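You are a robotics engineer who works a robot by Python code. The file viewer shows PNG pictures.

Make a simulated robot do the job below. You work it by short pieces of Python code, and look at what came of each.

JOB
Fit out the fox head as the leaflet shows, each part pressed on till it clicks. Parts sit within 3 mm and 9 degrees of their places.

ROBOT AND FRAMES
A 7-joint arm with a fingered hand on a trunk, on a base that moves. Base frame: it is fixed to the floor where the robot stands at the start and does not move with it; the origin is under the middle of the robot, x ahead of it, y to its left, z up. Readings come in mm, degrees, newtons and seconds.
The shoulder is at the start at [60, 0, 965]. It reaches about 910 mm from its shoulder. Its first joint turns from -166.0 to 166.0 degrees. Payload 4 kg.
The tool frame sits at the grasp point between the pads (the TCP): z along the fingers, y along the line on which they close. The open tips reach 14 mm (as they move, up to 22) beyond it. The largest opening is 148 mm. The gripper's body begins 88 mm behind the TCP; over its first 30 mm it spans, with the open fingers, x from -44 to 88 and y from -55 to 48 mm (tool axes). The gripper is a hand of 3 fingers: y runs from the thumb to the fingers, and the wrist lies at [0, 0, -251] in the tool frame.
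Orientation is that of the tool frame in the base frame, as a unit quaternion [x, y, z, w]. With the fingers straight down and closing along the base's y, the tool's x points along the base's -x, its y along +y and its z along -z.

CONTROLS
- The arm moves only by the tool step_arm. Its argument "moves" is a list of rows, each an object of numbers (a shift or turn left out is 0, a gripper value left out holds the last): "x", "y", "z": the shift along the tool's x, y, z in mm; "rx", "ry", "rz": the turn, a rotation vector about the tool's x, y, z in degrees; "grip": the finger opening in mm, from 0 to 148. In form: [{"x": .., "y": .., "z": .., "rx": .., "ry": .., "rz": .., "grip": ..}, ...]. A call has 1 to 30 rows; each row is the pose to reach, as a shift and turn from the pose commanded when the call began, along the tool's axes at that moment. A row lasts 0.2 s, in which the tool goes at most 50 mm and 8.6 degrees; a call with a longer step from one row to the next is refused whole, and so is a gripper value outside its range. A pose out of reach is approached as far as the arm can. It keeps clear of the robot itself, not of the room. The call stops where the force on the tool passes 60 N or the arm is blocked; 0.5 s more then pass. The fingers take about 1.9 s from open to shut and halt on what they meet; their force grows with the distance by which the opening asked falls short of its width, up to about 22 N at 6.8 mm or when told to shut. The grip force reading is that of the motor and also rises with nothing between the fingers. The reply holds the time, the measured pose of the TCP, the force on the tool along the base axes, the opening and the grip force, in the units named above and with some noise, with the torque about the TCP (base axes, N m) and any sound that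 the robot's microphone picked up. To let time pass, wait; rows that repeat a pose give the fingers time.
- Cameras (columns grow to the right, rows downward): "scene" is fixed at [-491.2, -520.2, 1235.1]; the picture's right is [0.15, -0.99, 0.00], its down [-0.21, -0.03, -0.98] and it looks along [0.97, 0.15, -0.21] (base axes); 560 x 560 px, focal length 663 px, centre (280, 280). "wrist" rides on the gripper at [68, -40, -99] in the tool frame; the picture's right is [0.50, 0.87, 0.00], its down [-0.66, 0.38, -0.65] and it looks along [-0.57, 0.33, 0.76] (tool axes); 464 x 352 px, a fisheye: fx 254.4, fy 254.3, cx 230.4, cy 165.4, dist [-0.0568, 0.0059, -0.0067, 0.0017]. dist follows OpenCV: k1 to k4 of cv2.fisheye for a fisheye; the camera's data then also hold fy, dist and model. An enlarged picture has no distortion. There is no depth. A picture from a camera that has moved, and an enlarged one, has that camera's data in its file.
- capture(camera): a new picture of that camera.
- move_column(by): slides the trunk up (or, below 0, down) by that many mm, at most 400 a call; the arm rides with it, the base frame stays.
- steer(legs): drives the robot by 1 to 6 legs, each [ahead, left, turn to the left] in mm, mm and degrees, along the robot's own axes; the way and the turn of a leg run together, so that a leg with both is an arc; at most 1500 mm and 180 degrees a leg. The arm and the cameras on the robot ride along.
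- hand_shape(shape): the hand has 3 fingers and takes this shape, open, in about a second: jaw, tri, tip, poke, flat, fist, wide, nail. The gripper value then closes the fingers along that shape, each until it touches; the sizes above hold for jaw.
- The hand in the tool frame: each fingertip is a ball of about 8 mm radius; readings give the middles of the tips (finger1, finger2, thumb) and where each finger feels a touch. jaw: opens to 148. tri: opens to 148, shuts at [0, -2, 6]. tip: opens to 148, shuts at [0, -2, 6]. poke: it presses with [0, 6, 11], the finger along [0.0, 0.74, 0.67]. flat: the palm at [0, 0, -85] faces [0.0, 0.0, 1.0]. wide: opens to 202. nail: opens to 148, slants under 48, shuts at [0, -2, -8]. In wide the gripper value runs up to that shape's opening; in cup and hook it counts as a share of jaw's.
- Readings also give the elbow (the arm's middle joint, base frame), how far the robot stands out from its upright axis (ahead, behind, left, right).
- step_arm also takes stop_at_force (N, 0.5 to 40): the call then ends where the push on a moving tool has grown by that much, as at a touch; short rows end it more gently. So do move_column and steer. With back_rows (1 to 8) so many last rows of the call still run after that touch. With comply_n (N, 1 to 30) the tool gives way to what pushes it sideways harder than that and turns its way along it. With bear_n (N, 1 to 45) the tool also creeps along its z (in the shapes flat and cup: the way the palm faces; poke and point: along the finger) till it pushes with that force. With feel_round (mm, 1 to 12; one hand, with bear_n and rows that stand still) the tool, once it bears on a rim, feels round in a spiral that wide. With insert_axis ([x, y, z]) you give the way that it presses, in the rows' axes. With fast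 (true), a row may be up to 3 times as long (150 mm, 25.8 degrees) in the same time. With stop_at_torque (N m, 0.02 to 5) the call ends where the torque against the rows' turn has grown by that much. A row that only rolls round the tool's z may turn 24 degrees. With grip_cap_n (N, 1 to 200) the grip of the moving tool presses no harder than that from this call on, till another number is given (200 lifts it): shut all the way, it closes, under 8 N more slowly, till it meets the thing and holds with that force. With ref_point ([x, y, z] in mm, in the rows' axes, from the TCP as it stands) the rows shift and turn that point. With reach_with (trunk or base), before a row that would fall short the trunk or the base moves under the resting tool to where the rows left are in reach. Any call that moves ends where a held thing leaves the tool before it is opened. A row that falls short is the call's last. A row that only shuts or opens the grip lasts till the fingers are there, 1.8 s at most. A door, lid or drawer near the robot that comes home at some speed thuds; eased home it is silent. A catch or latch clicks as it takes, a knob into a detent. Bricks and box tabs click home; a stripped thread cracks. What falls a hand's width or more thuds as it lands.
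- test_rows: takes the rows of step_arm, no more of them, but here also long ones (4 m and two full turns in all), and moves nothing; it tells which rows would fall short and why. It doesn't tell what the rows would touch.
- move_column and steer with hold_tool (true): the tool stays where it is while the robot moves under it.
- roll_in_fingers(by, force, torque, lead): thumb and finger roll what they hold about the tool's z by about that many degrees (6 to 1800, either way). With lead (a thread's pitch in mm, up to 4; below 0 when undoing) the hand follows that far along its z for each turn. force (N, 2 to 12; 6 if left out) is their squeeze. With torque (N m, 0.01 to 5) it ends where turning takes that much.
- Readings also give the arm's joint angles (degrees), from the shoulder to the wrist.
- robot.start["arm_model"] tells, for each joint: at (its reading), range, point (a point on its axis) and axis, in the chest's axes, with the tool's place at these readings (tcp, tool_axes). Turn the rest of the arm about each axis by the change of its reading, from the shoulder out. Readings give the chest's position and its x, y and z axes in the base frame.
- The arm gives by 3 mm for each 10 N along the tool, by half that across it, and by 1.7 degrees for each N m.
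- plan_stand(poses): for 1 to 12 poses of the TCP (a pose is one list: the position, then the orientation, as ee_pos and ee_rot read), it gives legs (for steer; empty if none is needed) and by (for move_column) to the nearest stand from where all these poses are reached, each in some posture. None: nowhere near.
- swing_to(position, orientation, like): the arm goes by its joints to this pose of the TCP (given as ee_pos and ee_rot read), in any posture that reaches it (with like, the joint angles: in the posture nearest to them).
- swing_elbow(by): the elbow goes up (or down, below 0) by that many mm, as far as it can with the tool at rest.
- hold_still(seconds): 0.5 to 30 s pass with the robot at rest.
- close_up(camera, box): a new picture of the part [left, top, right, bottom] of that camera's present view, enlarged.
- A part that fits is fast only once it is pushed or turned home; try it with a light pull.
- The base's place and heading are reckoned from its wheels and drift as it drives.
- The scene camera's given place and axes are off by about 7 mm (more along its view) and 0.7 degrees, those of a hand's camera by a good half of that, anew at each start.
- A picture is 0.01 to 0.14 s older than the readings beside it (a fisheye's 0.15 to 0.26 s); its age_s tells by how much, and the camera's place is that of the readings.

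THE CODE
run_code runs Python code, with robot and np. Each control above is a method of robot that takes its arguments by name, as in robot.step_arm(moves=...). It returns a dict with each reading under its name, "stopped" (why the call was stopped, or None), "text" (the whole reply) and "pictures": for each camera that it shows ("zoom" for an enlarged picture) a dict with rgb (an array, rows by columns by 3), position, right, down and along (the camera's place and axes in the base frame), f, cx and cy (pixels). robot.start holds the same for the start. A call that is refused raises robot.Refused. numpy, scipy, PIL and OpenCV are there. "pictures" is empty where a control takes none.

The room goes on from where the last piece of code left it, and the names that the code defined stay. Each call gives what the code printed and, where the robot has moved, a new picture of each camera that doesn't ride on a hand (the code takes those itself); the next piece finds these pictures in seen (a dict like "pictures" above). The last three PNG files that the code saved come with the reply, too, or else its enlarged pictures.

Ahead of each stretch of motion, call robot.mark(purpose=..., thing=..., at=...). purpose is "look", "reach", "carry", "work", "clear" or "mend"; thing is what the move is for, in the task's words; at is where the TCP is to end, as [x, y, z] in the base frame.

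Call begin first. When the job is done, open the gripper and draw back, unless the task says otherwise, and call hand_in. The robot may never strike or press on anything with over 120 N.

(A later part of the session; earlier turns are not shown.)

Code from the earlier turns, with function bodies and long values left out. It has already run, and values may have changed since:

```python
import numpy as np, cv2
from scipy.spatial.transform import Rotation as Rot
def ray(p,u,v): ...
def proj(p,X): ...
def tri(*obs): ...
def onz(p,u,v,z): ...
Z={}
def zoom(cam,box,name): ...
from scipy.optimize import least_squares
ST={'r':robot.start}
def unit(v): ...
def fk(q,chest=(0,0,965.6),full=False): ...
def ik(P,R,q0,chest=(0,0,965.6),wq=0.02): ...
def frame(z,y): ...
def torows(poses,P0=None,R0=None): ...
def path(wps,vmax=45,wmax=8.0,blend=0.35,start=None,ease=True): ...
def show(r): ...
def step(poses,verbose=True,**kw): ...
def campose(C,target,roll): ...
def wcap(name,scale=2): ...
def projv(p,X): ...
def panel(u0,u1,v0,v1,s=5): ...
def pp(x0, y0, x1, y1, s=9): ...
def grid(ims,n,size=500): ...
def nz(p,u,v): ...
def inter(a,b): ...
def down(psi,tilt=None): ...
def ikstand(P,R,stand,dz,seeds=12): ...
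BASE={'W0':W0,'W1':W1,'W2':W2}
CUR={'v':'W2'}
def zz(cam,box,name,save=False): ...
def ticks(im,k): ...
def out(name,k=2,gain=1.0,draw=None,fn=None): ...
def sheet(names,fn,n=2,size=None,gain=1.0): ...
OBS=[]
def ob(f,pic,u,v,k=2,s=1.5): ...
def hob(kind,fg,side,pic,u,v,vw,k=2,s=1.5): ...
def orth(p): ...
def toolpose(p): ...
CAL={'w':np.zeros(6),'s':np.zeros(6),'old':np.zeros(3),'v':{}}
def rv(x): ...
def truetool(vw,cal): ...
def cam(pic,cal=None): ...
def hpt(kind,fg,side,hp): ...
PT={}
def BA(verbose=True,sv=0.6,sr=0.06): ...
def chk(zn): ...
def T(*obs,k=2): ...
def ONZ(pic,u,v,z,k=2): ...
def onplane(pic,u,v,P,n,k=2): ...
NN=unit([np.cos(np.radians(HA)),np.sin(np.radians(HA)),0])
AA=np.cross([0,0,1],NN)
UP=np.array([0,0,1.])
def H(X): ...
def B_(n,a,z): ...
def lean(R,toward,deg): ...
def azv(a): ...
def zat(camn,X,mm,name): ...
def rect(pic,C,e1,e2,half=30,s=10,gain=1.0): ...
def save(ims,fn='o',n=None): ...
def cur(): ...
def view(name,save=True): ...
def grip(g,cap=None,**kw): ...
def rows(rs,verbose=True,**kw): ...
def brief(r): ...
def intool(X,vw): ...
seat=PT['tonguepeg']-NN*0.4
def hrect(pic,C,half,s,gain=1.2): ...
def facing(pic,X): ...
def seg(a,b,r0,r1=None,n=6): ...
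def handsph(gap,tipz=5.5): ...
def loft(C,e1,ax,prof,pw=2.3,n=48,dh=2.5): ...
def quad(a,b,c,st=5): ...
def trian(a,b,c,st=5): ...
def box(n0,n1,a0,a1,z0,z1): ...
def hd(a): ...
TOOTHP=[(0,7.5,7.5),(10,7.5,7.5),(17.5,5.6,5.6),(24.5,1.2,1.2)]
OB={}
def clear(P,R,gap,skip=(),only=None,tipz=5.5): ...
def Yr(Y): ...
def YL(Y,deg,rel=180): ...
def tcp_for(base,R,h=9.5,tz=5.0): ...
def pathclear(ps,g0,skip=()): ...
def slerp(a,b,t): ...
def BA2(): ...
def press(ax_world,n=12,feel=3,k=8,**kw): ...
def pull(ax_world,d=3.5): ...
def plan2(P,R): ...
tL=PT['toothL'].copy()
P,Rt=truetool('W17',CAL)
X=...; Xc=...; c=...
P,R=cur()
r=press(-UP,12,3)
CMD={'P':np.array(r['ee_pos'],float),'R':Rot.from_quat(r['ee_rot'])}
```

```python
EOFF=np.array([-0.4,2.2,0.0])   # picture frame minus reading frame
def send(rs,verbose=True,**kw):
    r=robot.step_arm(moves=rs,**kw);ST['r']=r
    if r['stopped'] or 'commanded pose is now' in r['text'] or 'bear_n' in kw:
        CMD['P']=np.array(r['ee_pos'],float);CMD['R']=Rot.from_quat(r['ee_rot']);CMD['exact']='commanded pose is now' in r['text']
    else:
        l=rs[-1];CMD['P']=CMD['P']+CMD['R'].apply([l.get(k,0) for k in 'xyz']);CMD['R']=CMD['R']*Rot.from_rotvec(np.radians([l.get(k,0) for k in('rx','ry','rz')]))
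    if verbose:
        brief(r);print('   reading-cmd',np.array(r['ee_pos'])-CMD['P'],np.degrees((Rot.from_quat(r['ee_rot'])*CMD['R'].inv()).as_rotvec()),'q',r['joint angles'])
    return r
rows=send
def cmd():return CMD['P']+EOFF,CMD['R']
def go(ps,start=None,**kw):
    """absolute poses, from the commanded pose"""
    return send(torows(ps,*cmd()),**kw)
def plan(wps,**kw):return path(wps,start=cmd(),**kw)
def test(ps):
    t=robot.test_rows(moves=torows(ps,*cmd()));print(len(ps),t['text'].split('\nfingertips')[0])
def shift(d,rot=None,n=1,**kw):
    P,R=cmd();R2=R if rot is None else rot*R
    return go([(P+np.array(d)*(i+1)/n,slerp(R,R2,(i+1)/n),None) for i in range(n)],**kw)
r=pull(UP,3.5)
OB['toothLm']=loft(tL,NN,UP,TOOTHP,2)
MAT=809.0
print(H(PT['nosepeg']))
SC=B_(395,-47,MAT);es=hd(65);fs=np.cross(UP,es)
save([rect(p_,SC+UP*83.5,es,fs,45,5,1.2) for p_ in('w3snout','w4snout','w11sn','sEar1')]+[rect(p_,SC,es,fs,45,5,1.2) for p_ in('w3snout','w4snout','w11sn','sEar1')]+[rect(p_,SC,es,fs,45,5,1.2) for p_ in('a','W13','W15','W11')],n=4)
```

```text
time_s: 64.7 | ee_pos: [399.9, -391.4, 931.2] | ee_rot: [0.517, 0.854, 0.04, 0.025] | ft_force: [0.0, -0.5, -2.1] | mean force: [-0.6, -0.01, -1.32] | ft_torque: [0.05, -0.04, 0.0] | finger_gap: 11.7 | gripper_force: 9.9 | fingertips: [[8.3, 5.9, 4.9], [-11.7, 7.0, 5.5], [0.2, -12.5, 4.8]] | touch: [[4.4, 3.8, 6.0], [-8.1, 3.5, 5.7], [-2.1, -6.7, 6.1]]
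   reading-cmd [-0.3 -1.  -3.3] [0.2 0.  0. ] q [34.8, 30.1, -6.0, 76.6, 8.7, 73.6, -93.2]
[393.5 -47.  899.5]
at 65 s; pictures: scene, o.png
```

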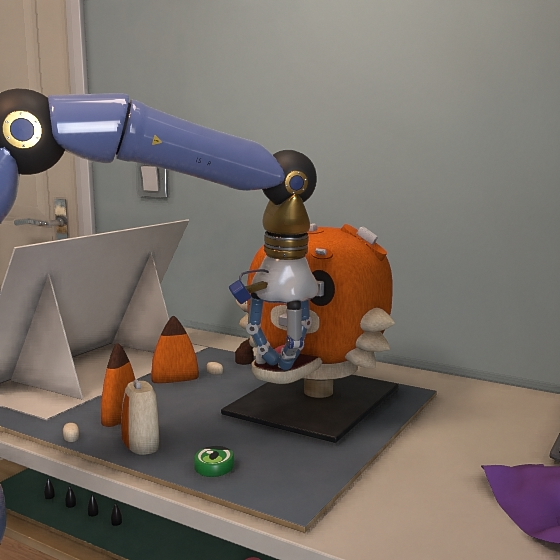

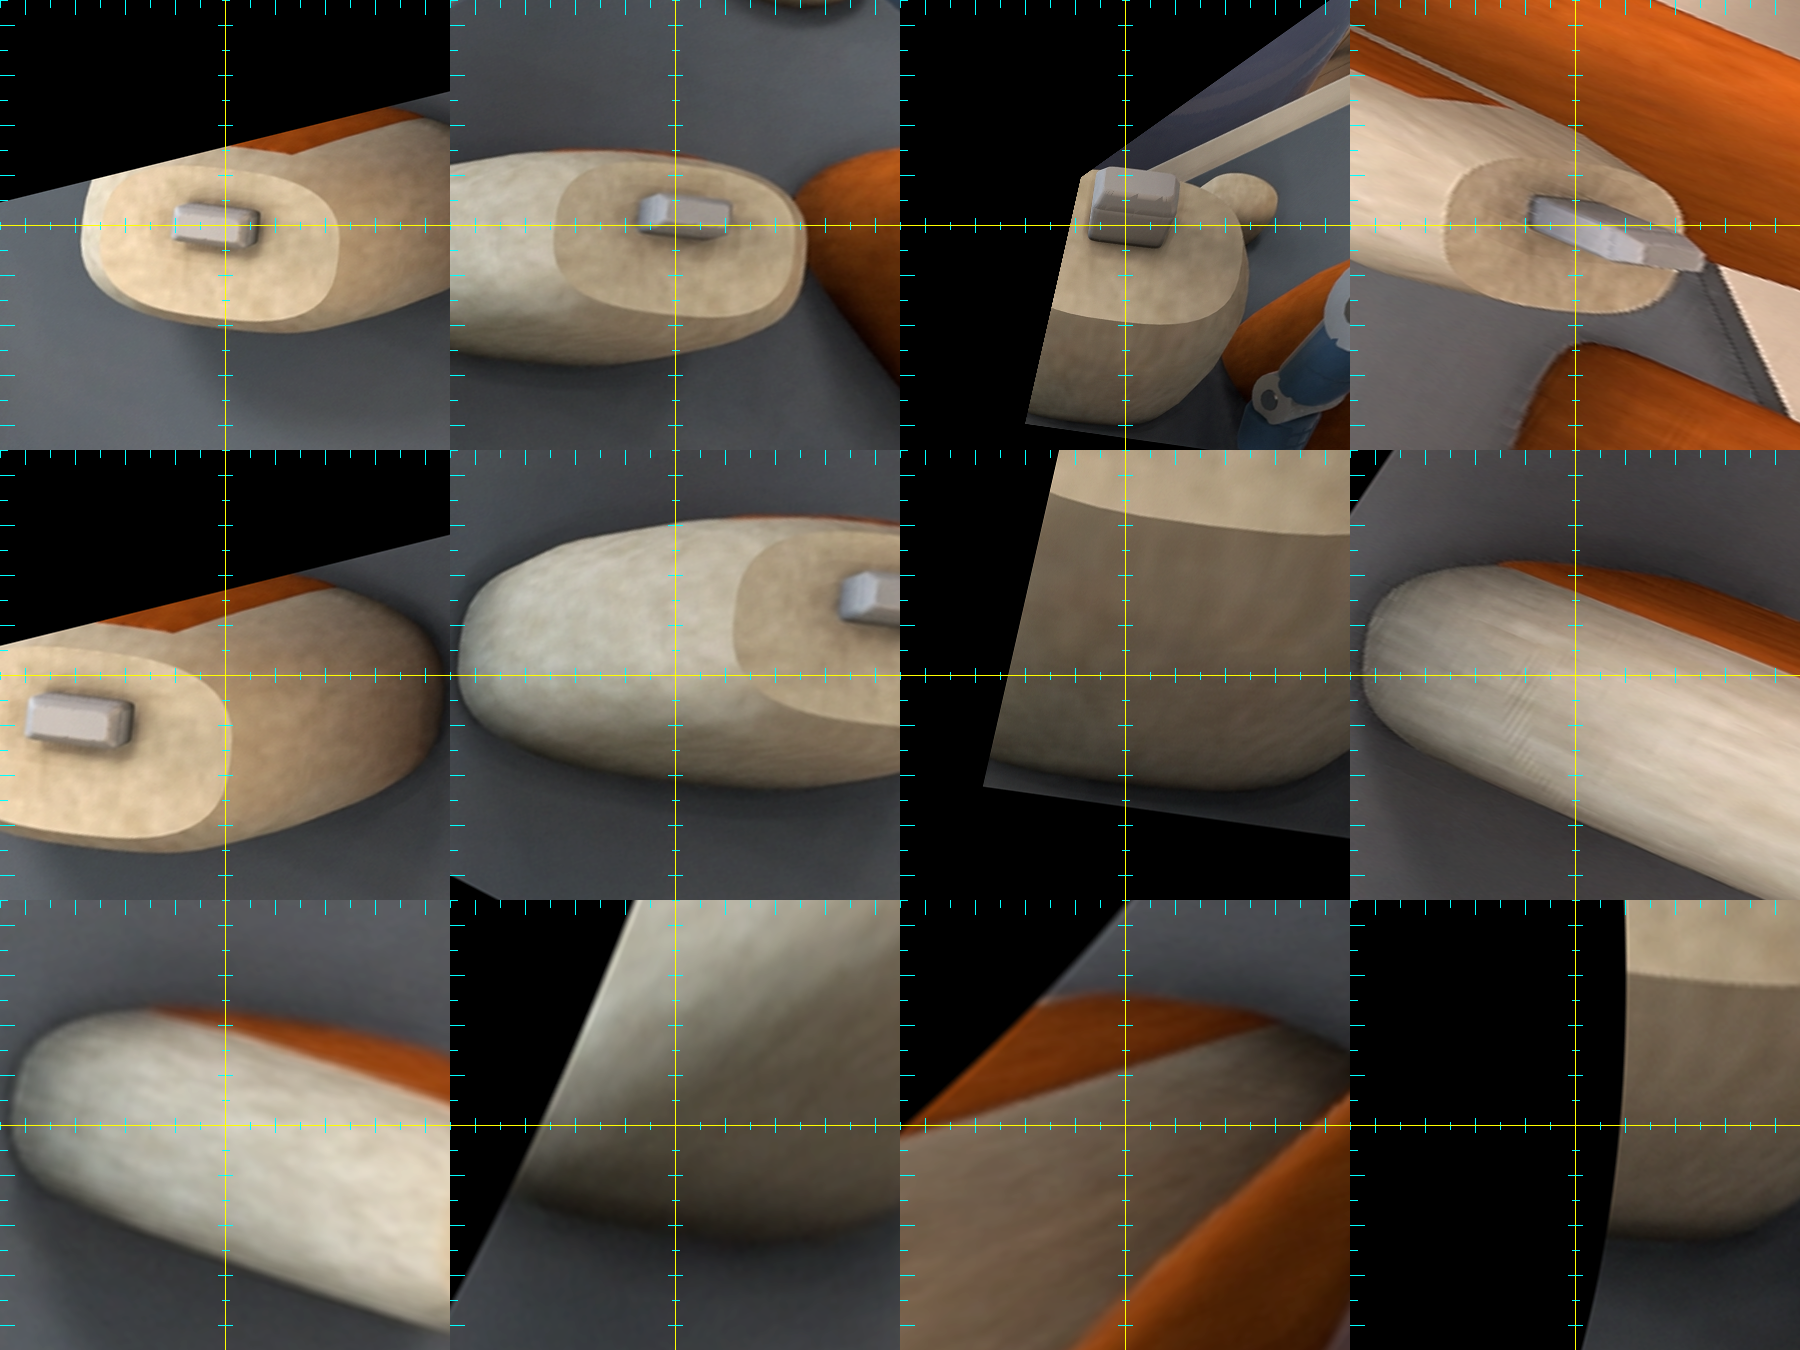

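```python
def pf(w,u):
    w=unit(w);u=np.array(u,float);u=unit(u-w*(u@w));return Rot.from_matrix(np.c_[u,np.cross(w,u),w])
def swingtwist(Ra,Rb,t,sign=None,tt=None):
    za,zb=Ra.apply([0,0,1]),Rb.apply([0,0,1]);ax=np.cross(za,zb);ang=np.arctan2(np.linalg.norm(ax),za@zb)
    ax=unit(ax) if ang>1e-6 else UP
    tw=((Rot.from_rotvec(ax*ang)*Ra).inv()*Rb).as_rotvec()[2]
    if sign and tw*sign<0:tw+=sign*2*np.pi
    return Rot.from_rotvec(ax*ang*t)*Ra*Rot.from_rotvec([0,0,tw*(t if tt is None else tt)])
def track(ps,q=None):
    r=ST['r'];q=np.array(q if q is not None else r['joint angles']);ch=np.array(r['chest axes']).T;Rc=Rot.from_matrix(ch);o=[]
    for p in ps:
        q,e=ik(ch.T@(p[0]-EOFF-r['chest position']),Rc.inv()*p[1],q,chest=(0,0,0),wq=0.05);o.append((q.round().tolist(),round(e,1)))
    return o
SN=B_(394.5,-46.5,MAT);su=hd(148)
SNP=[(0,43,22),(30,40,21),(55,33.5,19.5),(76,28,17.5),(83.5,24,15)]
OB['snout']=loft(SN,hd(58),UP,SNP,2.8)
Rs=Yr(88);Gs=SN+UP*38-su*9.3
Fp=pf(UP,su);snseat=PT['snoutpeg']+NN*20.5;Ft=pf(-NN,UP)
Rsp=Ft*Fp.inv()*Rs;Psp=snseat+(Ft*Fp.inv()).apply(Gs-SN)
print(H(Psp),clear(Gs,Rs,80,skip=['snout']),clear(Psp,Rsp,57),clear(Psp-NN*24,Rsp,57),clear(Psp,Rsp,75))
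P,R=cmd()
ps=plan([(P+UP*14-NN*3-AA*2,R,20),(P+UP*34-NN*28-AA*2,R,30),(Gs+UP*115,Rs,80),(Gs+UP*45,Rs,80)],vmax=36,blend=.45)
print(pathclear(ps,20));test(ps)
Ph=Psp-NN*27
w_=[(Gs+UP*70,Rs,None)]+[((Gs+UP*70)*(1-t)+(Ph+UP*30-NN*15)*t+UP*35*np.sin(np.pi*t),swingtwist(Rs,Rsp,t),None) for t in np.linspace(0,1,6)[1:]]+[(Ph,Rsp,None)]
pp_=path(w_,start=(Gs,Rs),vmax=36,wmax=8.2)
for x in track(ps[-1:]+pp_)[::2]:print(x)
```

```text
[ 547.9 -191.2  956.1] {} {'tongue': (12.7, 'f2'), 'face': (24.1, 'ft'), 'snoutpeg': (14.7, 'f1'), 'toothRm': (10.5, 'ft'), 'toothLm': (10.3, 'f2')} {'tongue': (16.7, 'f2'), 'toothRm': (3.5, 'ft'), 'toothLm': (2.9, 'f2')} {'tongue': (17.8, 'f2'), 'face': (24.1, 'f2'), 'snoutpeg': (22.9, 'f1'), 'toothRm': (13.6, 'ft'), 'toothLm': (13.4, 'f2')}
{'tongue': (7.2, 'f2'), 'face': (10.3, 'f2'), 'snoutpeg': (2.9, 'f2'), 'eyepegs': (8.2, 'f2'), 'toothRm': (7.3, 'f1'), 'toothLm': (5.7, 'f2'), 'snout': (12.8, 'f1')}
10 every row is in reach
([28.0, 3.0, 2.0, 122.0, -0.0, 55.0, -115.0], np.float64(0.1))
([28.0, 2.0, 1.0, 121.0, 0.0, 56.0, -115.0], np.float64(0.0))
([30.0, -2.0, -1.0, 120.0, 5.0, 56.0, -111.0], np.float64(0.0))
([32.0, -5.0, -3.0, 122.0, 12.0, 51.0, -105.0], np.float64(0.0))
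([34.0, -7.0, -6.0, 124.0, 21.0, 47.0, -102.0], np.float64(0.0))
([35.0, -8.0, -9.0, 126.0, 33.0, 44.0, -101.0], np.float64(0.0))
([36.0, -8.0, -12.0, 128.0, 47.0, 42.0, -102.0], np.float64(0.0))
([37.0, -6.0, -16.0, 130.0, 63.0, 43.0, -106.0], np.float64(0.0))
([38.0, -2.0, -18.0, 132.0, 79.0, 47.0, -108.0], np.float64(0.0))
([40.0, 3.0, -20.0, 133.0, 93.0, 55.0, -109.0], np.float64(0.0))
([43.0, 9.0, -20.0, 134.0, 103.0, 65.0, -106.0], np.float64(0.0))
([46.0, 17.0, -18.0, 133.0, 111.0, 76.0, -100.0], np.float64(0.0))
([47.0, 26.0, -15.0, 131.0, 119.0, 84.0, -97.0], np.float64(0.0))
at 65 s; pictures: scene
```

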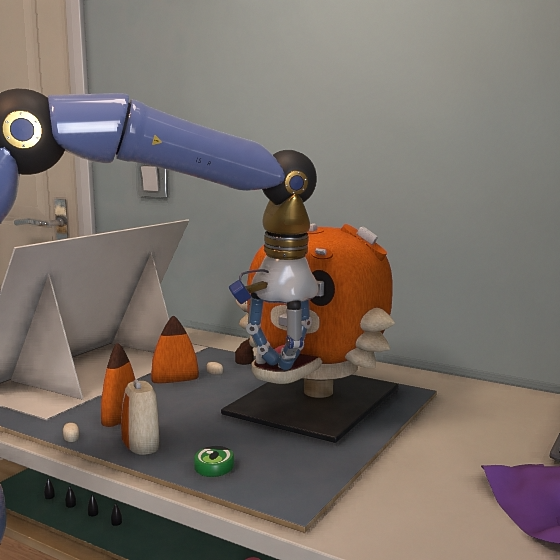

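```python
Gs=SN+UP*33-su*9.3
robot.mark(purpose='clear',thing='tooth (second)',at=cmd()[0].round().tolist())
r=send([dict(grip=20)],False)
robot.mark(purpose='reach',thing='snout',at=Gs.round().tolist())
P,R=cmd()
ps=plan([(P+UP*14-NN*3-AA*2,R,20),(P+UP*34-NN*28-AA*2,R,30),(Gs+UP*120,Rs,80),(Gs+UP*25,Rs,80)],vmax=36,blend=.45)
r=go(ps)
view('W19');zat('scene',SN+UP*60,170,'s19');zat('scene',seat+UP*5,100,'sJaw3');zat('wrist',SN+UP*65,85,'w19');out('w19',gain=1.2);save([Z['s19']['rgb'],Z['sJaw3']['rgb']])
print(toolpose(BASE['W19'])[0]-cmd()[0])
```

```text
time_s: 68.5 | ee_pos: [353.5, -203.2, 866.4] | ee_rot: [0.208, 0.978, 0.001, 0.0] | ft_force: [-0.8, -0.4, 0.5] | ft_torque: [-0.01, 0.01, -0.04] | finger_gap: 79.2 | gripper_force: 0.0 | fingertips: [[40.8, 24.8, 6.3], [-40.4, 23.9, 6.0], [1.3, -48.0, 6.0]]
   reading-cmd [-0.  -1.3 -0.6] [ 0.1 -0.   0.2] q [28.1, 5.8, 1.5, 124.3, -0.1, 49.9, -115.6]
[-0.8 -1.7 -1.5]
at 68 s; pictures: scene, W19.png, w19.png, o.png
```

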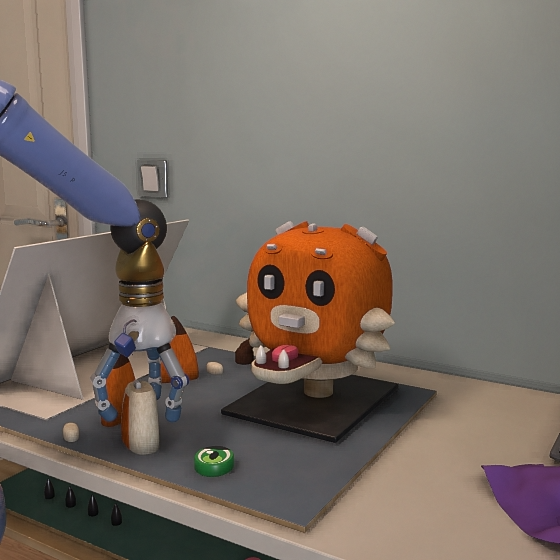

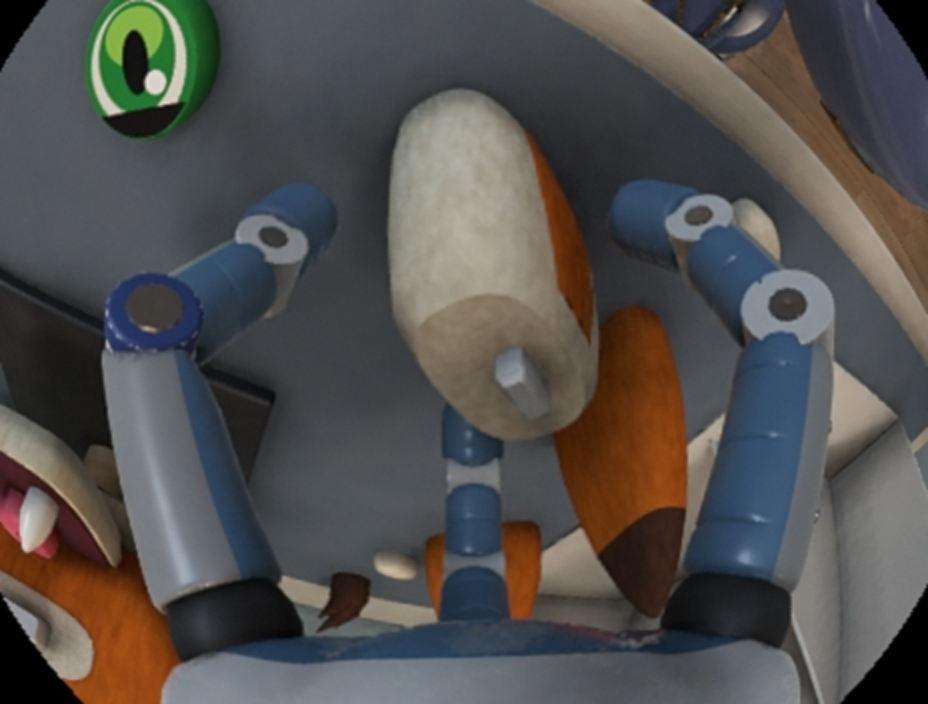

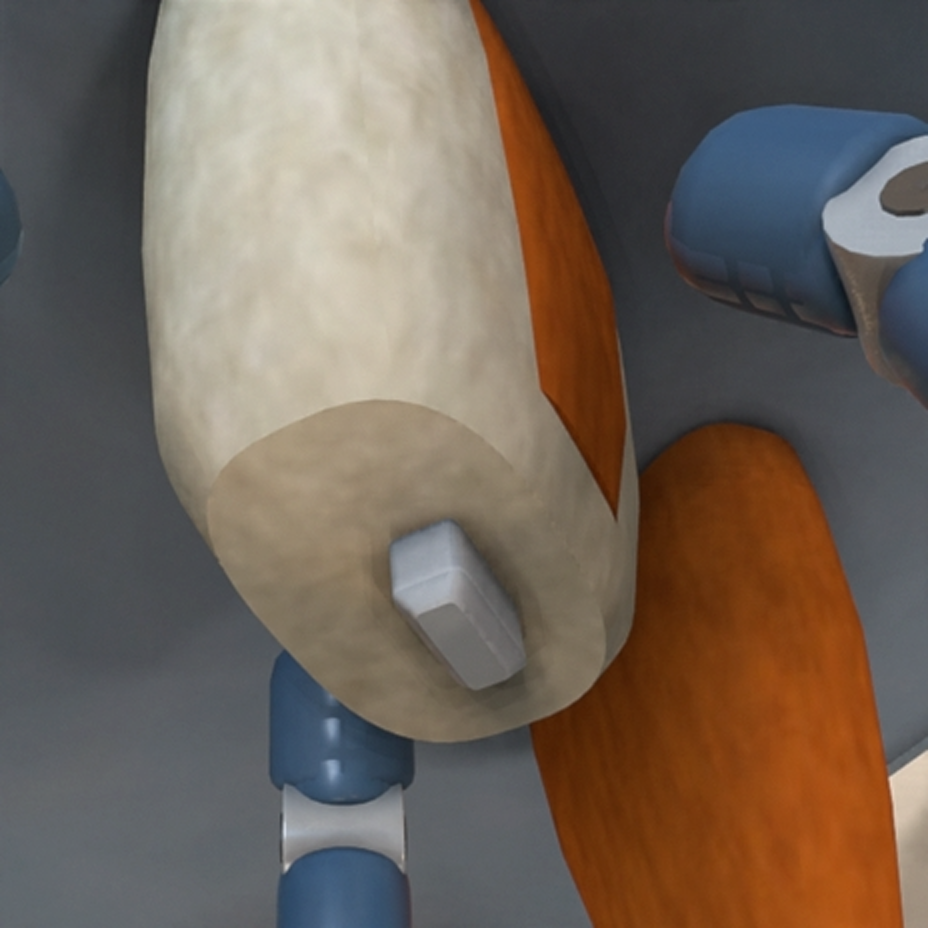

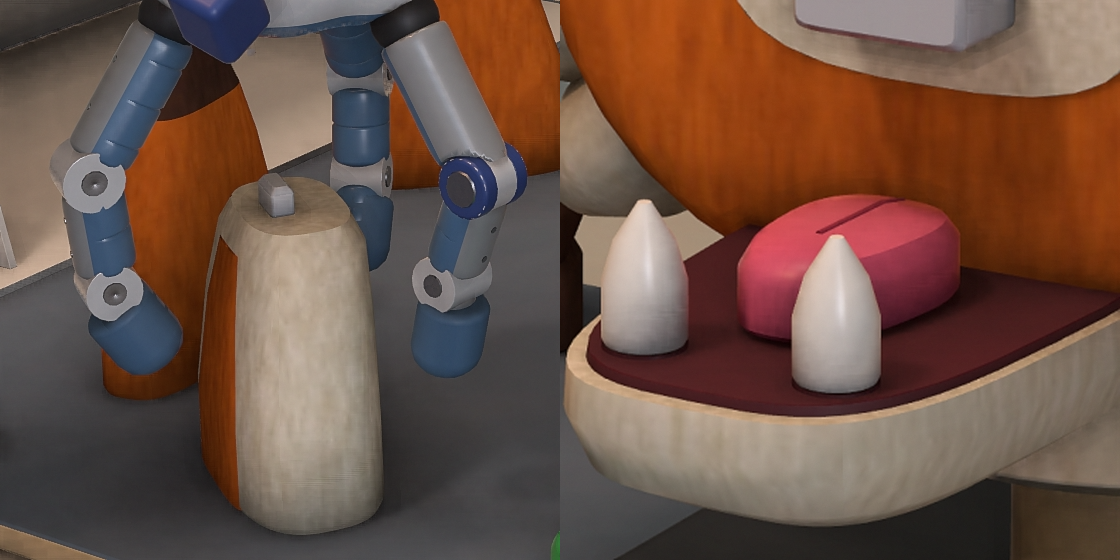

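```python
zat('wrist',PT['gspot'],70,'w19g');zz('wrist',[215,35,305,125],'w19b');zz('wrist',[150,265,220,335],'w19tuft');zz('wrist',[265,145,430,310],'w19ear')
zat('scene',SN+UP*45,110,'s19b')
sheet(['w19g','w19b','w19tuft','w19ear'],'sh',2,gain=1.2);out('s19b')
```

```text
at 68 s; pictures: sh.png, s19b.png
```

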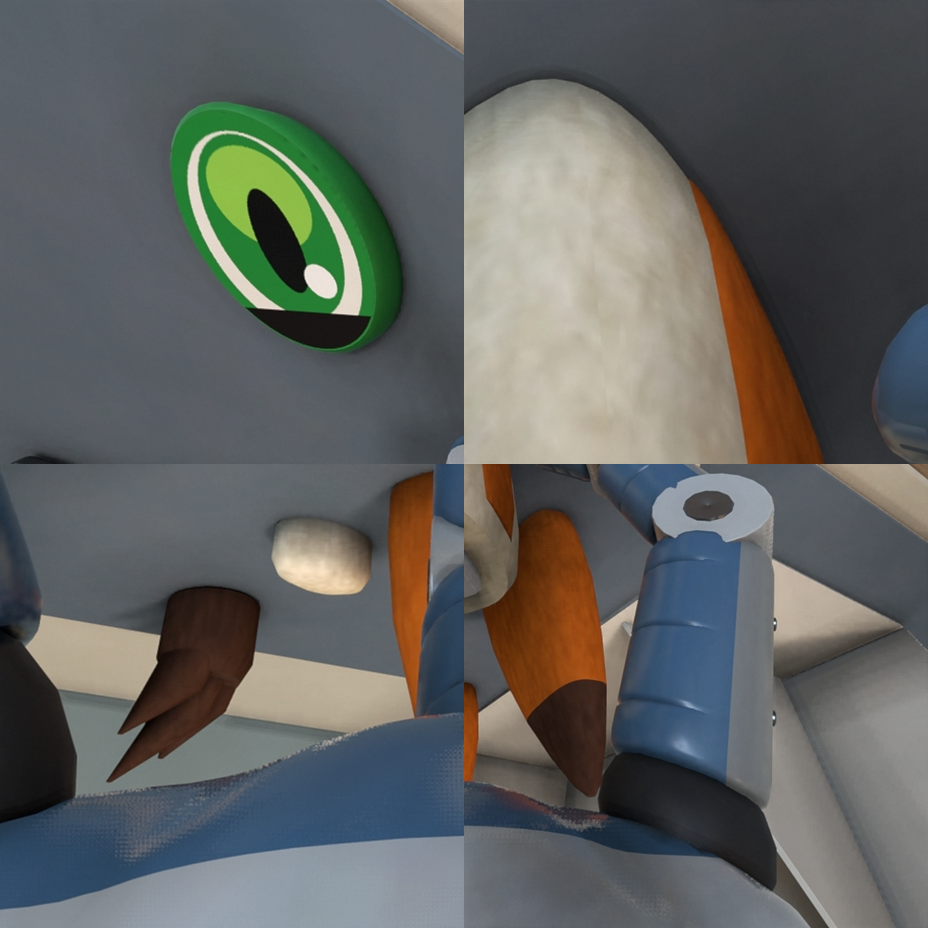

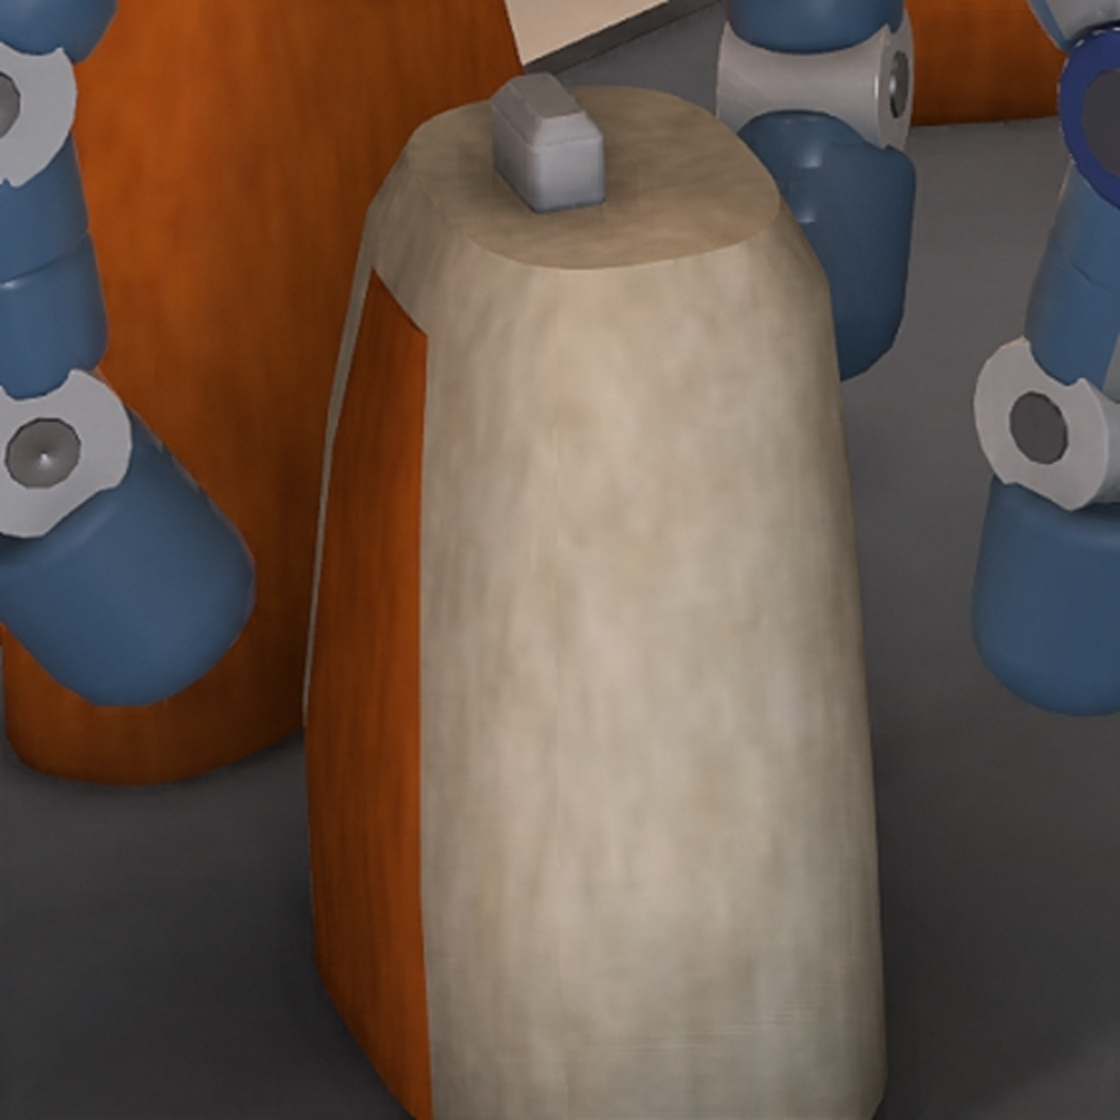

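```python
ob('nosepeg','w19',462,646);ob('nosepeg','s19b',549,95)
ob('patchN','w19',541,390);ob('patchN','s19b',428,335);ob('patchF','w19',617,518);ob('patchF','s19b',373,268);ob('patchF','w3snout',234,484-464,1,2)
ob('patchB','w19b',692-464,180,1,2);ob('patchB','s19',237,507,1,2)
ob('gspot','w19g',320,281,1);ob('glid1','w19g',370,317,1,2);ob('glid2','w19g',246,308,1,2)
ob('tuftM','w19tuft',108,781-464,1,2);ob('tuftM','w3tuft',639-464,1275-928,1,2);ob('tuftA','w19tuft',118,735-464,1,2);ob('tuftA','w3tuft',617-464,1213-928,1,2)
BA2()
for k in['nosepeg','patchN','patchF','patchB','tuftM','tuftA']:print(k,H(PT[k]))
d=H(PT['patchF'])-H(PT['patchN']);print(np.degrees(np.arctan2(d[1],d[0])))
SC=PT['nosepeg'].copy();SC[2]=MAT;es=hd(58);fs=np.cross(UP,es)
save([rect('w19',SC+UP*83.5,es,fs,30,8,1.2),rect('w19',PT['nosepeg'],es,fs,30,8,1.2),rect('w3snout',SC+UP*83.5,es,fs,30,8,1.2)]+[rect(p_,SC,es,fs,48,5,1.2) for p_ in('w19b','s19','w3snout')],n=3)
print(cur()[0]-cmd()[0],np.degrees((cur()[1]*cmd()[1].inv()).as_rotvec()))
```

```text
w [2.4, -4.03, -2.43, -0.44, -0.2, 0.57] s [-1.39, 3.48, -5.41, -0.08, -0.44, -0.44] W19 [0.0, -0.23, 0.76, -0.17, -0.07, 0.08]
nosepeg [393.5 -47.  900.1]
patchN [376.8 -46.9 882.5]
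patchF [386.5 -31.  882.5]
patchB [366.2 -52.8 810.9]
tuftM [783.9  -1.9 865.3]
tuftA [765.3  -5.3 856. ]
58.634787832854684
[-0.8 -1.9 -0.8] [-0.1 -0.   0.1]
at 68 s; pictures: o.png
```

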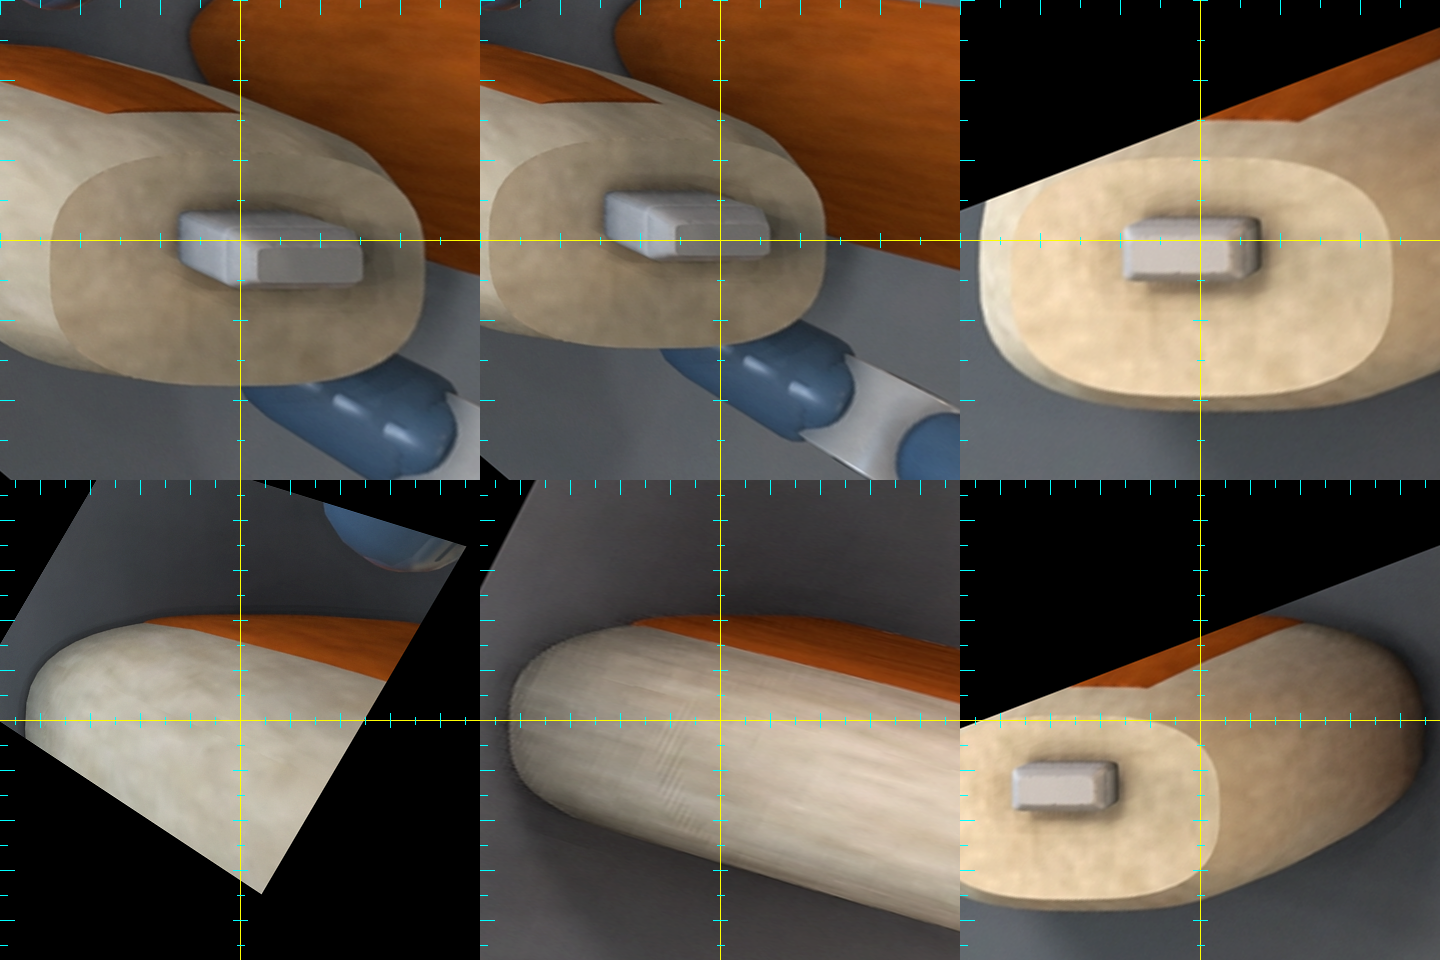

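```python
su=hd(148.3);SN=PT['nosepeg']-su*0.8;SN[2]=MAT;Fp=pf(UP,su)
SNM={k:Fp.inv().apply(PT[k]-SN) for k in['nosepeg','patchN','patchF','patchB']};print(SNM)
def servo(Pt,Rt=None,vmax=12,via=(),g=None,**kw):
    """move by the difference between a wanted pose and the seen one"""
    P,R=cur();Pc,Rc=cmd();dR=(Rt*R.inv()) if Rt is not None else Rot.identity()
    return go(plan([(Pc+np.array(v)-P,dR*Rc,g) for v in list(via)+[Pt]],vmax=vmax),**kw)
Gs=SN+UP*33-su*9.0;Rs=Yr(88.3)
r=servo(Gs,Rs,g=72)
r=send([dict(grip=0)],grip_cap_n=16)
view('W20',False);zat('scene',SN+UP*50,130,'s20');zat('wrist',SN+UP*60,85,'w20');out('w20',gain=1.2);out('s20')
```

```text
{'nosepeg': array([ 0.8,  0. , 91.1]), 'patchN': array([15.1,  8.7, 73.5]), 'patchF': array([15.2, -9.8, 73.5]), 'patchB': array([21. , 19.4,  1.9])}
time_s: 69.5 | ee_pos: [354.4, -201.0, 841.9] | ee_rot: [0.208, 0.978, 0.001, 0.0] | ft_force: [0.1, -0.1, -0.7] | ft_torque: [0.0, -0.02, -0.01] | finger_gap: 71.9 | gripper_force: 0.0 | fingertips: [[37.1, 21.8, 5.5], [-37.3, 21.5, 6.2], [0.8, -43.9, 6.3]]
   reading-cmd [ 0.8 -0.6 -0.9] [-0.  -0.1 -0. ] q [28.0, 8.2, 1.5, 126.3, -0.2, 45.6, -115.4]
time_s: 70.8 | ee_pos: [354.3, -200.9, 842.1] | ee_rot: [0.208, 0.978, 0.001, 0.0] | ft_force: [-0.4, 0.7, 0.2] | mean force: [-0.29, -0.18, 0.27] | ft_torque: [0.0, 0.02, 0.03] | finger_gap: 51.0 | gripper_force: 16.2 | fingertips: [[30.7, 17.7, 5.6], [-28.4, 15.4, 5.4], [-0.3, -31.2, 5.7]] | touch: [[25.5, 15.4, 6.8], [-21.8, 16.7, 5.4], [4.9, -27.2, 5.5]]
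   reading-cmd [ 0.7 -0.5 -0.7] [-0.  -0.1 -0. ] q [28.0, 8.2, 1.5, 126.3, -0.2, 45.6, -115.3]
at 71 s; pictures: scene, w20.png, s20.png
```

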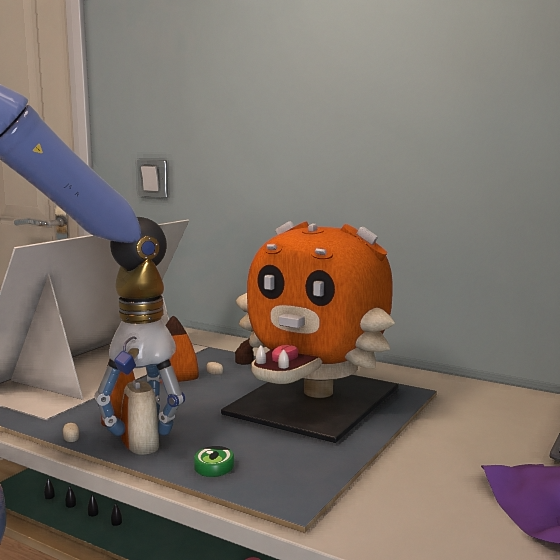

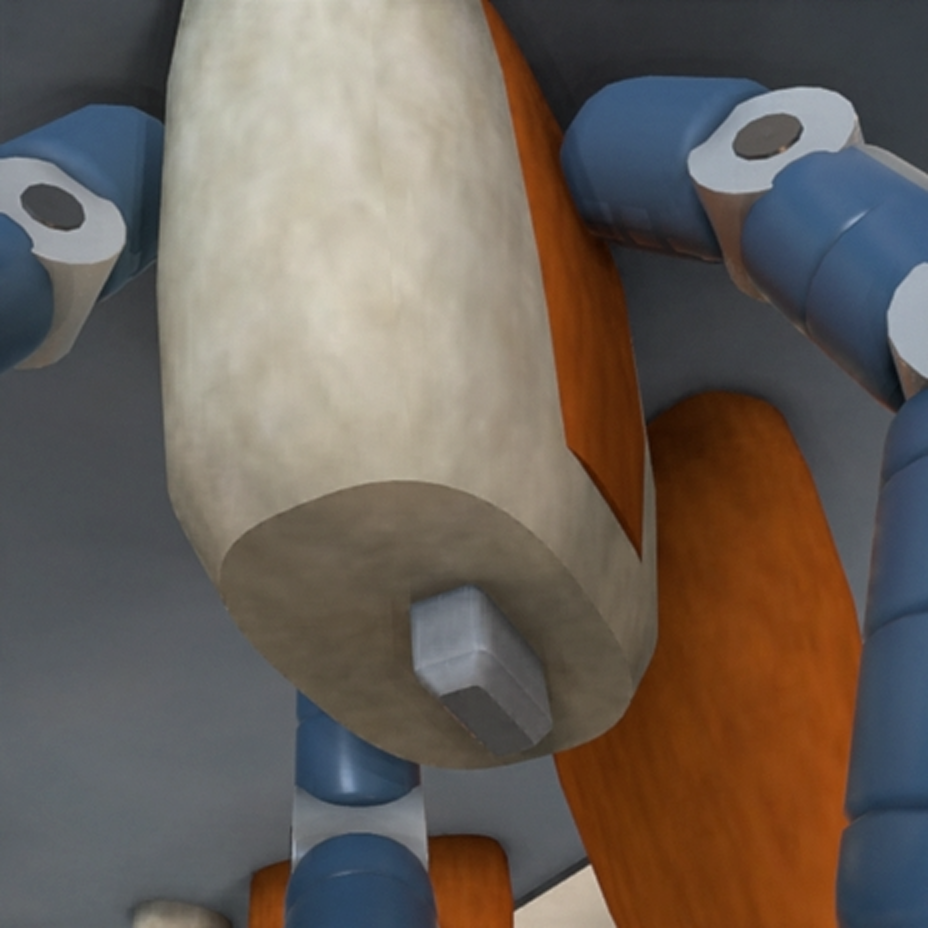

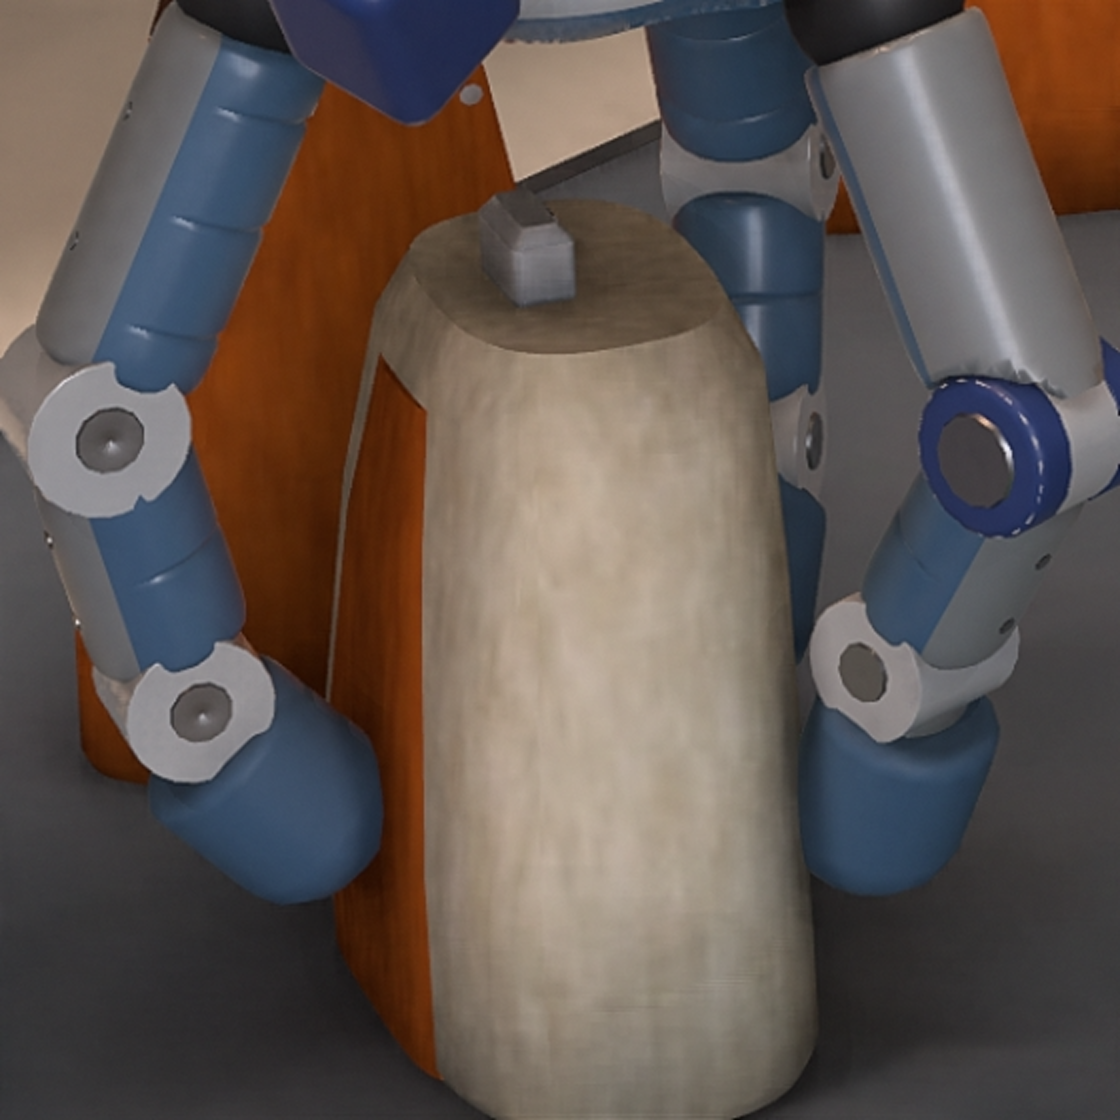

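```python
CAL['v']['W20']=CAL['v']['W19'].copy()
def fitpart(model,obs,P0,R0,sp=5,sr=4,verbose=True):
    def f(x):
        Rr=Rot.from_rotvec(np.radians(x[3:]))*R0;res=[]
        for k,pic,u,v,kk in obs:res+=list((proj(cam(pic),P0+x[:3]+Rr.apply(model[k]))-[(u+.5)/kk,(v+.5)/kk])/1.5)
        return np.r_[res,x[:3]/sp,x[3:]/sr]
    s=least_squares(f,np.zeros(6))
    if verbose:print('d',H(s.x[:3]),'rot(n,a,z)',H(s.x[3:]),'res',(s.fun[:-6]*1.5).round(1),'sd',np.sqrt(np.diag(np.linalg.inv(s.jac.T@s.jac))).round(1))
    return P0+s.x[:3],Rot.from_rotvec(np.radians(s.x[3:]))*R0
Pp,Rp_=fitpart(SNM,[('nosepeg','w20',497,721,2),('patchN','w20',567,448,2),('patchF','w20',641,561,2),('nosepeg','s20',523,209,2),('patchN','s20',426,410,2),('patchF','s20',382,354,2),('patchB','s20',441,1080,2)],SN,Fp,2,1.5)
P,R=cur();HOLD=(R.inv().apply(Pp-P),R.inv()*Rp_);print(HOLD[0])
def tool_for(Pp,Rp):
    R=Rp*HOLD[1].inv();return Pp-R.apply(HOLD[0]),R
del OB['snout']
snseat=PT['snoutpeg']+NN*20.5;Ft=pf(-NN,UP);print(H(snseat))
Psp,Rsp=tool_for(snseat,Ft)
Pc,Rc=cmd();Ph=Psp-NN*25.5+UP*1.0
A0=Pc+UP*70;A1=Ph+UP*32-NN*12
ps=plan([(A0,Rc,None)]+[(A0*(1-t)+A1*t+UP*30*np.sin(np.pi*t)-NN*25*np.sin(np.pi*t),swingtwist(Rc,Rsp,t),None) for t in np.linspace(0,1,6)[1:]]+[(Ph,Rsp,None)],vmax=30,wmax=8.2,blend=.45)
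print(pathclear(ps,50));test(ps)
for p in ps[::2]:print(H(p[0]+p[1].apply(HOLD[0])),H(p[0]+p[1].apply([0,0,-251])))
```

```text
d [ 3.1  3.2 -2.6] rot(n,a,z) [-2.4  1.3  0.8] res [ 0.8 -7.6  0.4  3.5 -3.2 -5.3 -0.3 -1.9  0.5 -3.3 -1.1  0.6 -0.6 -6.6] sd [1.1 0.6 0.4 0.4 0.7 0.8]
[ 5.4  7.7 38.2]
[ 585.8 -191.3  965.2]
{'toothRm': (8.2, 'ft'), 'toothLm': (-3.8, 'f2'), 'tongue': (13.4, 'f2')}
26 every row is in reach
[396.6 -42.1 821. ] [ 402.2  -50.5 1110.2]
[398.7 -44.  872.4] [ 396.   -54.2 1161.6]
[408.7 -54.4 891.7] [ 365.3  -67.7 1177.5]
[420.3 -66.9 907.8] [ 333.5  -77.9 1183.7]
[432.7 -79.8 923.8] [ 304.7  -89.3 1183.2]
[445.7 -93.3 939.5] [ 279.5  -99.8 1176.3]
[ 459.8 -107.2  953.6] [ 259.6 -111.3 1162.5]
[ 474.5 -121.7  966.2] [ 244.9 -122.3 1142.3]
[ 489.9 -136.3  976.6] [ 236.7 -134.  1116.7]
[ 505.8 -151.2  984.9] [ 234.6 -145.6 1085.7]
[ 521.8 -166.1  991.3] [ 239.  -157.6 1051.6]
[ 538.1 -181.   995.8] [ 249.5 -169.4 1014.4]
[ 555.6 -191.3  978.9] [ 266.9 -173.   970.6]
at 71 s; pictures: scene
```

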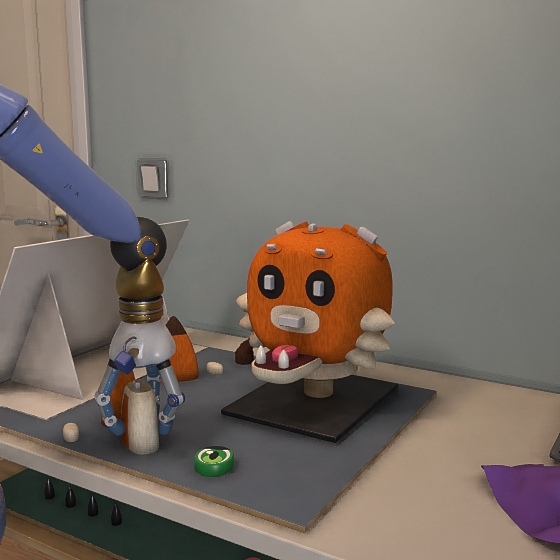

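```python
def fitpart(model,obs,P0,R0,sp=5,sr=4,ties=(),marks=(),sv=1.3,sa=0.3):
    vw=CUR['v'];v0=CAL['v'].get(vw,np.zeros(6)).copy()
    def f(x):
        cal=dict(CAL);cal['v']=dict(CAL['v']);cal['v'][vw]=v0+x[6:12];cc={}
        def C_(n):
            if n not in cc:cc[n]=cam(n,cal)
            return cc[n]
        Rr=Rot.from_rotvec(np.radians(x[3:6]))*R0;res=[]
        def add(pic,X,u,v,kk):
            c=C_(pic);s=max(1.2,0.15*c['f']/((X-c['position'])@c['along']));res.extend((proj(c,X)-[(u+.5)/kk,(v+.5)/kk])/s)
        for k,pic,u,v,kk in obs:add(pic,P0+x[:3]+Rr.apply(model[k]),u,v,kk)
        for k,pic,u,v,kk in marks:add(pic,PT[k] if isinstance(k,str) else k,u,v,kk)
        for a,b in ties:
            X=tri(*[(C_(o[0]),(o[1]+.5)/o[3],(o[2]+.5)/o[3]) for o in(a,b)])[0]
            for o in(a,b):add(o[0],X,*o[1:])
        return np.r_[res,x[:3]/sp,x[3:6]/sr,x[6:9]/sv,x[9:12]/sa]
    s=least_squares(f,np.zeros(12));CAL['v'][vw]=v0+s.x[6:12]
    print('d(n,a,z)',H(s.x[:3]),'rot',H(s.x[3:6]),'view',s.x[6:].round(2).tolist(),'\nres',s.fun[:-12].round(1),'\nsd',np.sqrt(np.diag(np.linalg.inv(s.jac.T@s.jac)))[:6].round(1))
    return P0+s.x[:3],Rot.from_rotvec(np.radians(s.x[3:6]))*R0
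Pp,Rp_=fitpart(SNM,[('nosepeg','w20',497,721,2),('patchN','w20',567,448,2),('patchF','w20',641,561,2),('nosepeg','s20',523,209,2),('patchN','s20',426,410,2),('patchF','s20',382,354,2),('patchB','s20',441,1080,2)],SN,Fp,2,1.5,
   ties=[(('w20',768,135,2),('s20',201,713,2)),(('w20',53,206,2),('s20',863,672,2))])
P,R=cur();HOLD=(R.inv().apply(Pp-P),R.inv()*Rp_);print(HOLD[0],P-cmd()[0])
for k,u,v in [('nosepeg',523,209),('patchN',426,410),('patchF',382,354),('patchB',441,1080)]:print(k,proj(cam('s20'),PT[k])*2-[u,v])
```

```text
d(n,a,z) [-0.4 -0.7 -0.1] rot [-1.1 -0.3  0.2] view [-1.51, -0.98, -2.6, -0.13, -0.09, 0.06] 
res [-1.3  0.6  1.8  0.5  0.4 -1.2  0.6  0.4  0.6  0.8 -0.3  1.4  0.1 -2.3
 -1.4 -0.  -1.3 -0.6  0.4 -0.1  0.1 -0.3] 
sd [1.1 0.6 0.5 0.3 0.6 0.7]
[ 7.9  5.2 33.1] [-1.8 -3.  -0.7]
nosepeg [14.5 -0.3]
patchN [11.5 -0.6]
patchF [ 9.5 -1.3]
patchB [-2.  -9.2]
at 71 s; pictures: none, as the robot has not moved
```

```python
Psp,Rsp=tool_for(snseat,Ft)
Pc,Rc=cmd();Ph=Psp-NN*26+UP*2.0
A0=Pc+UP*70;A1=Ph+UP*32-NN*8
ps=plan([(A0,Rc,None)]+[(A0*(1-t)+A1*t+UP*30*np.sin(np.pi*t)-NN*25*np.sin(np.pi*t),swingtwist(Rc,Rsp,t),None) for t in np.linspace(0,1,6)[1:]]+[(Ph,Rsp,None)],vmax=30,wmax=8.2,blend=.45)
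pc=pathclear(ps,50);print(pc);test(ps)
if min(v[0] for v in pc.values())>0:
    robot.mark(purpose='carry',thing='snout',at=Psp.round().tolist())
    r=go(ps)
    view('W21');zat('scene',snseat-NN*50,150,'s21');zat('wrist',snseat-NN*65,110,'w21');out('w21',gain=1.2);out('s21')
```

```text
{'toothRm': (4.9, 'ft'), 'toothLm': (1.9, 'f2'), 'tongue': (14.5, 'f2'), 'snoutpeg': (29.1, 'f1')}
26 every row is in reach
time_s: 76.5 | ee_pos: [415.4, -378.9, 955.7] | ee_rot: [0.703, 0.04, 0.637, 0.315] | ft_force: [0.4, 0.6, 0.4] | ft_torque: [-0.03, 0.01, 0.01] | finger_gap: 47.3 | gripper_force: 15.9 | fingertips: [[32.4, 18.7, 6.4], [-22.1, 13.8, 3.7], [0.9, -26.0, 4.2]] | touch: [[28.8, 17.3, 5.7], [-17.2, 15.9, 4.9], [3.1, -23.5, 3.8]]
   reading-cmd [-0.9 -1.6 -1.8] [ 0.1 -0.   0. ] q [44.2, 29.5, -15.6, 130.7, 122.8, 85.7, -98.1]
at 77 s; pictures: scene, W21.png, w21.png, s21.png
```

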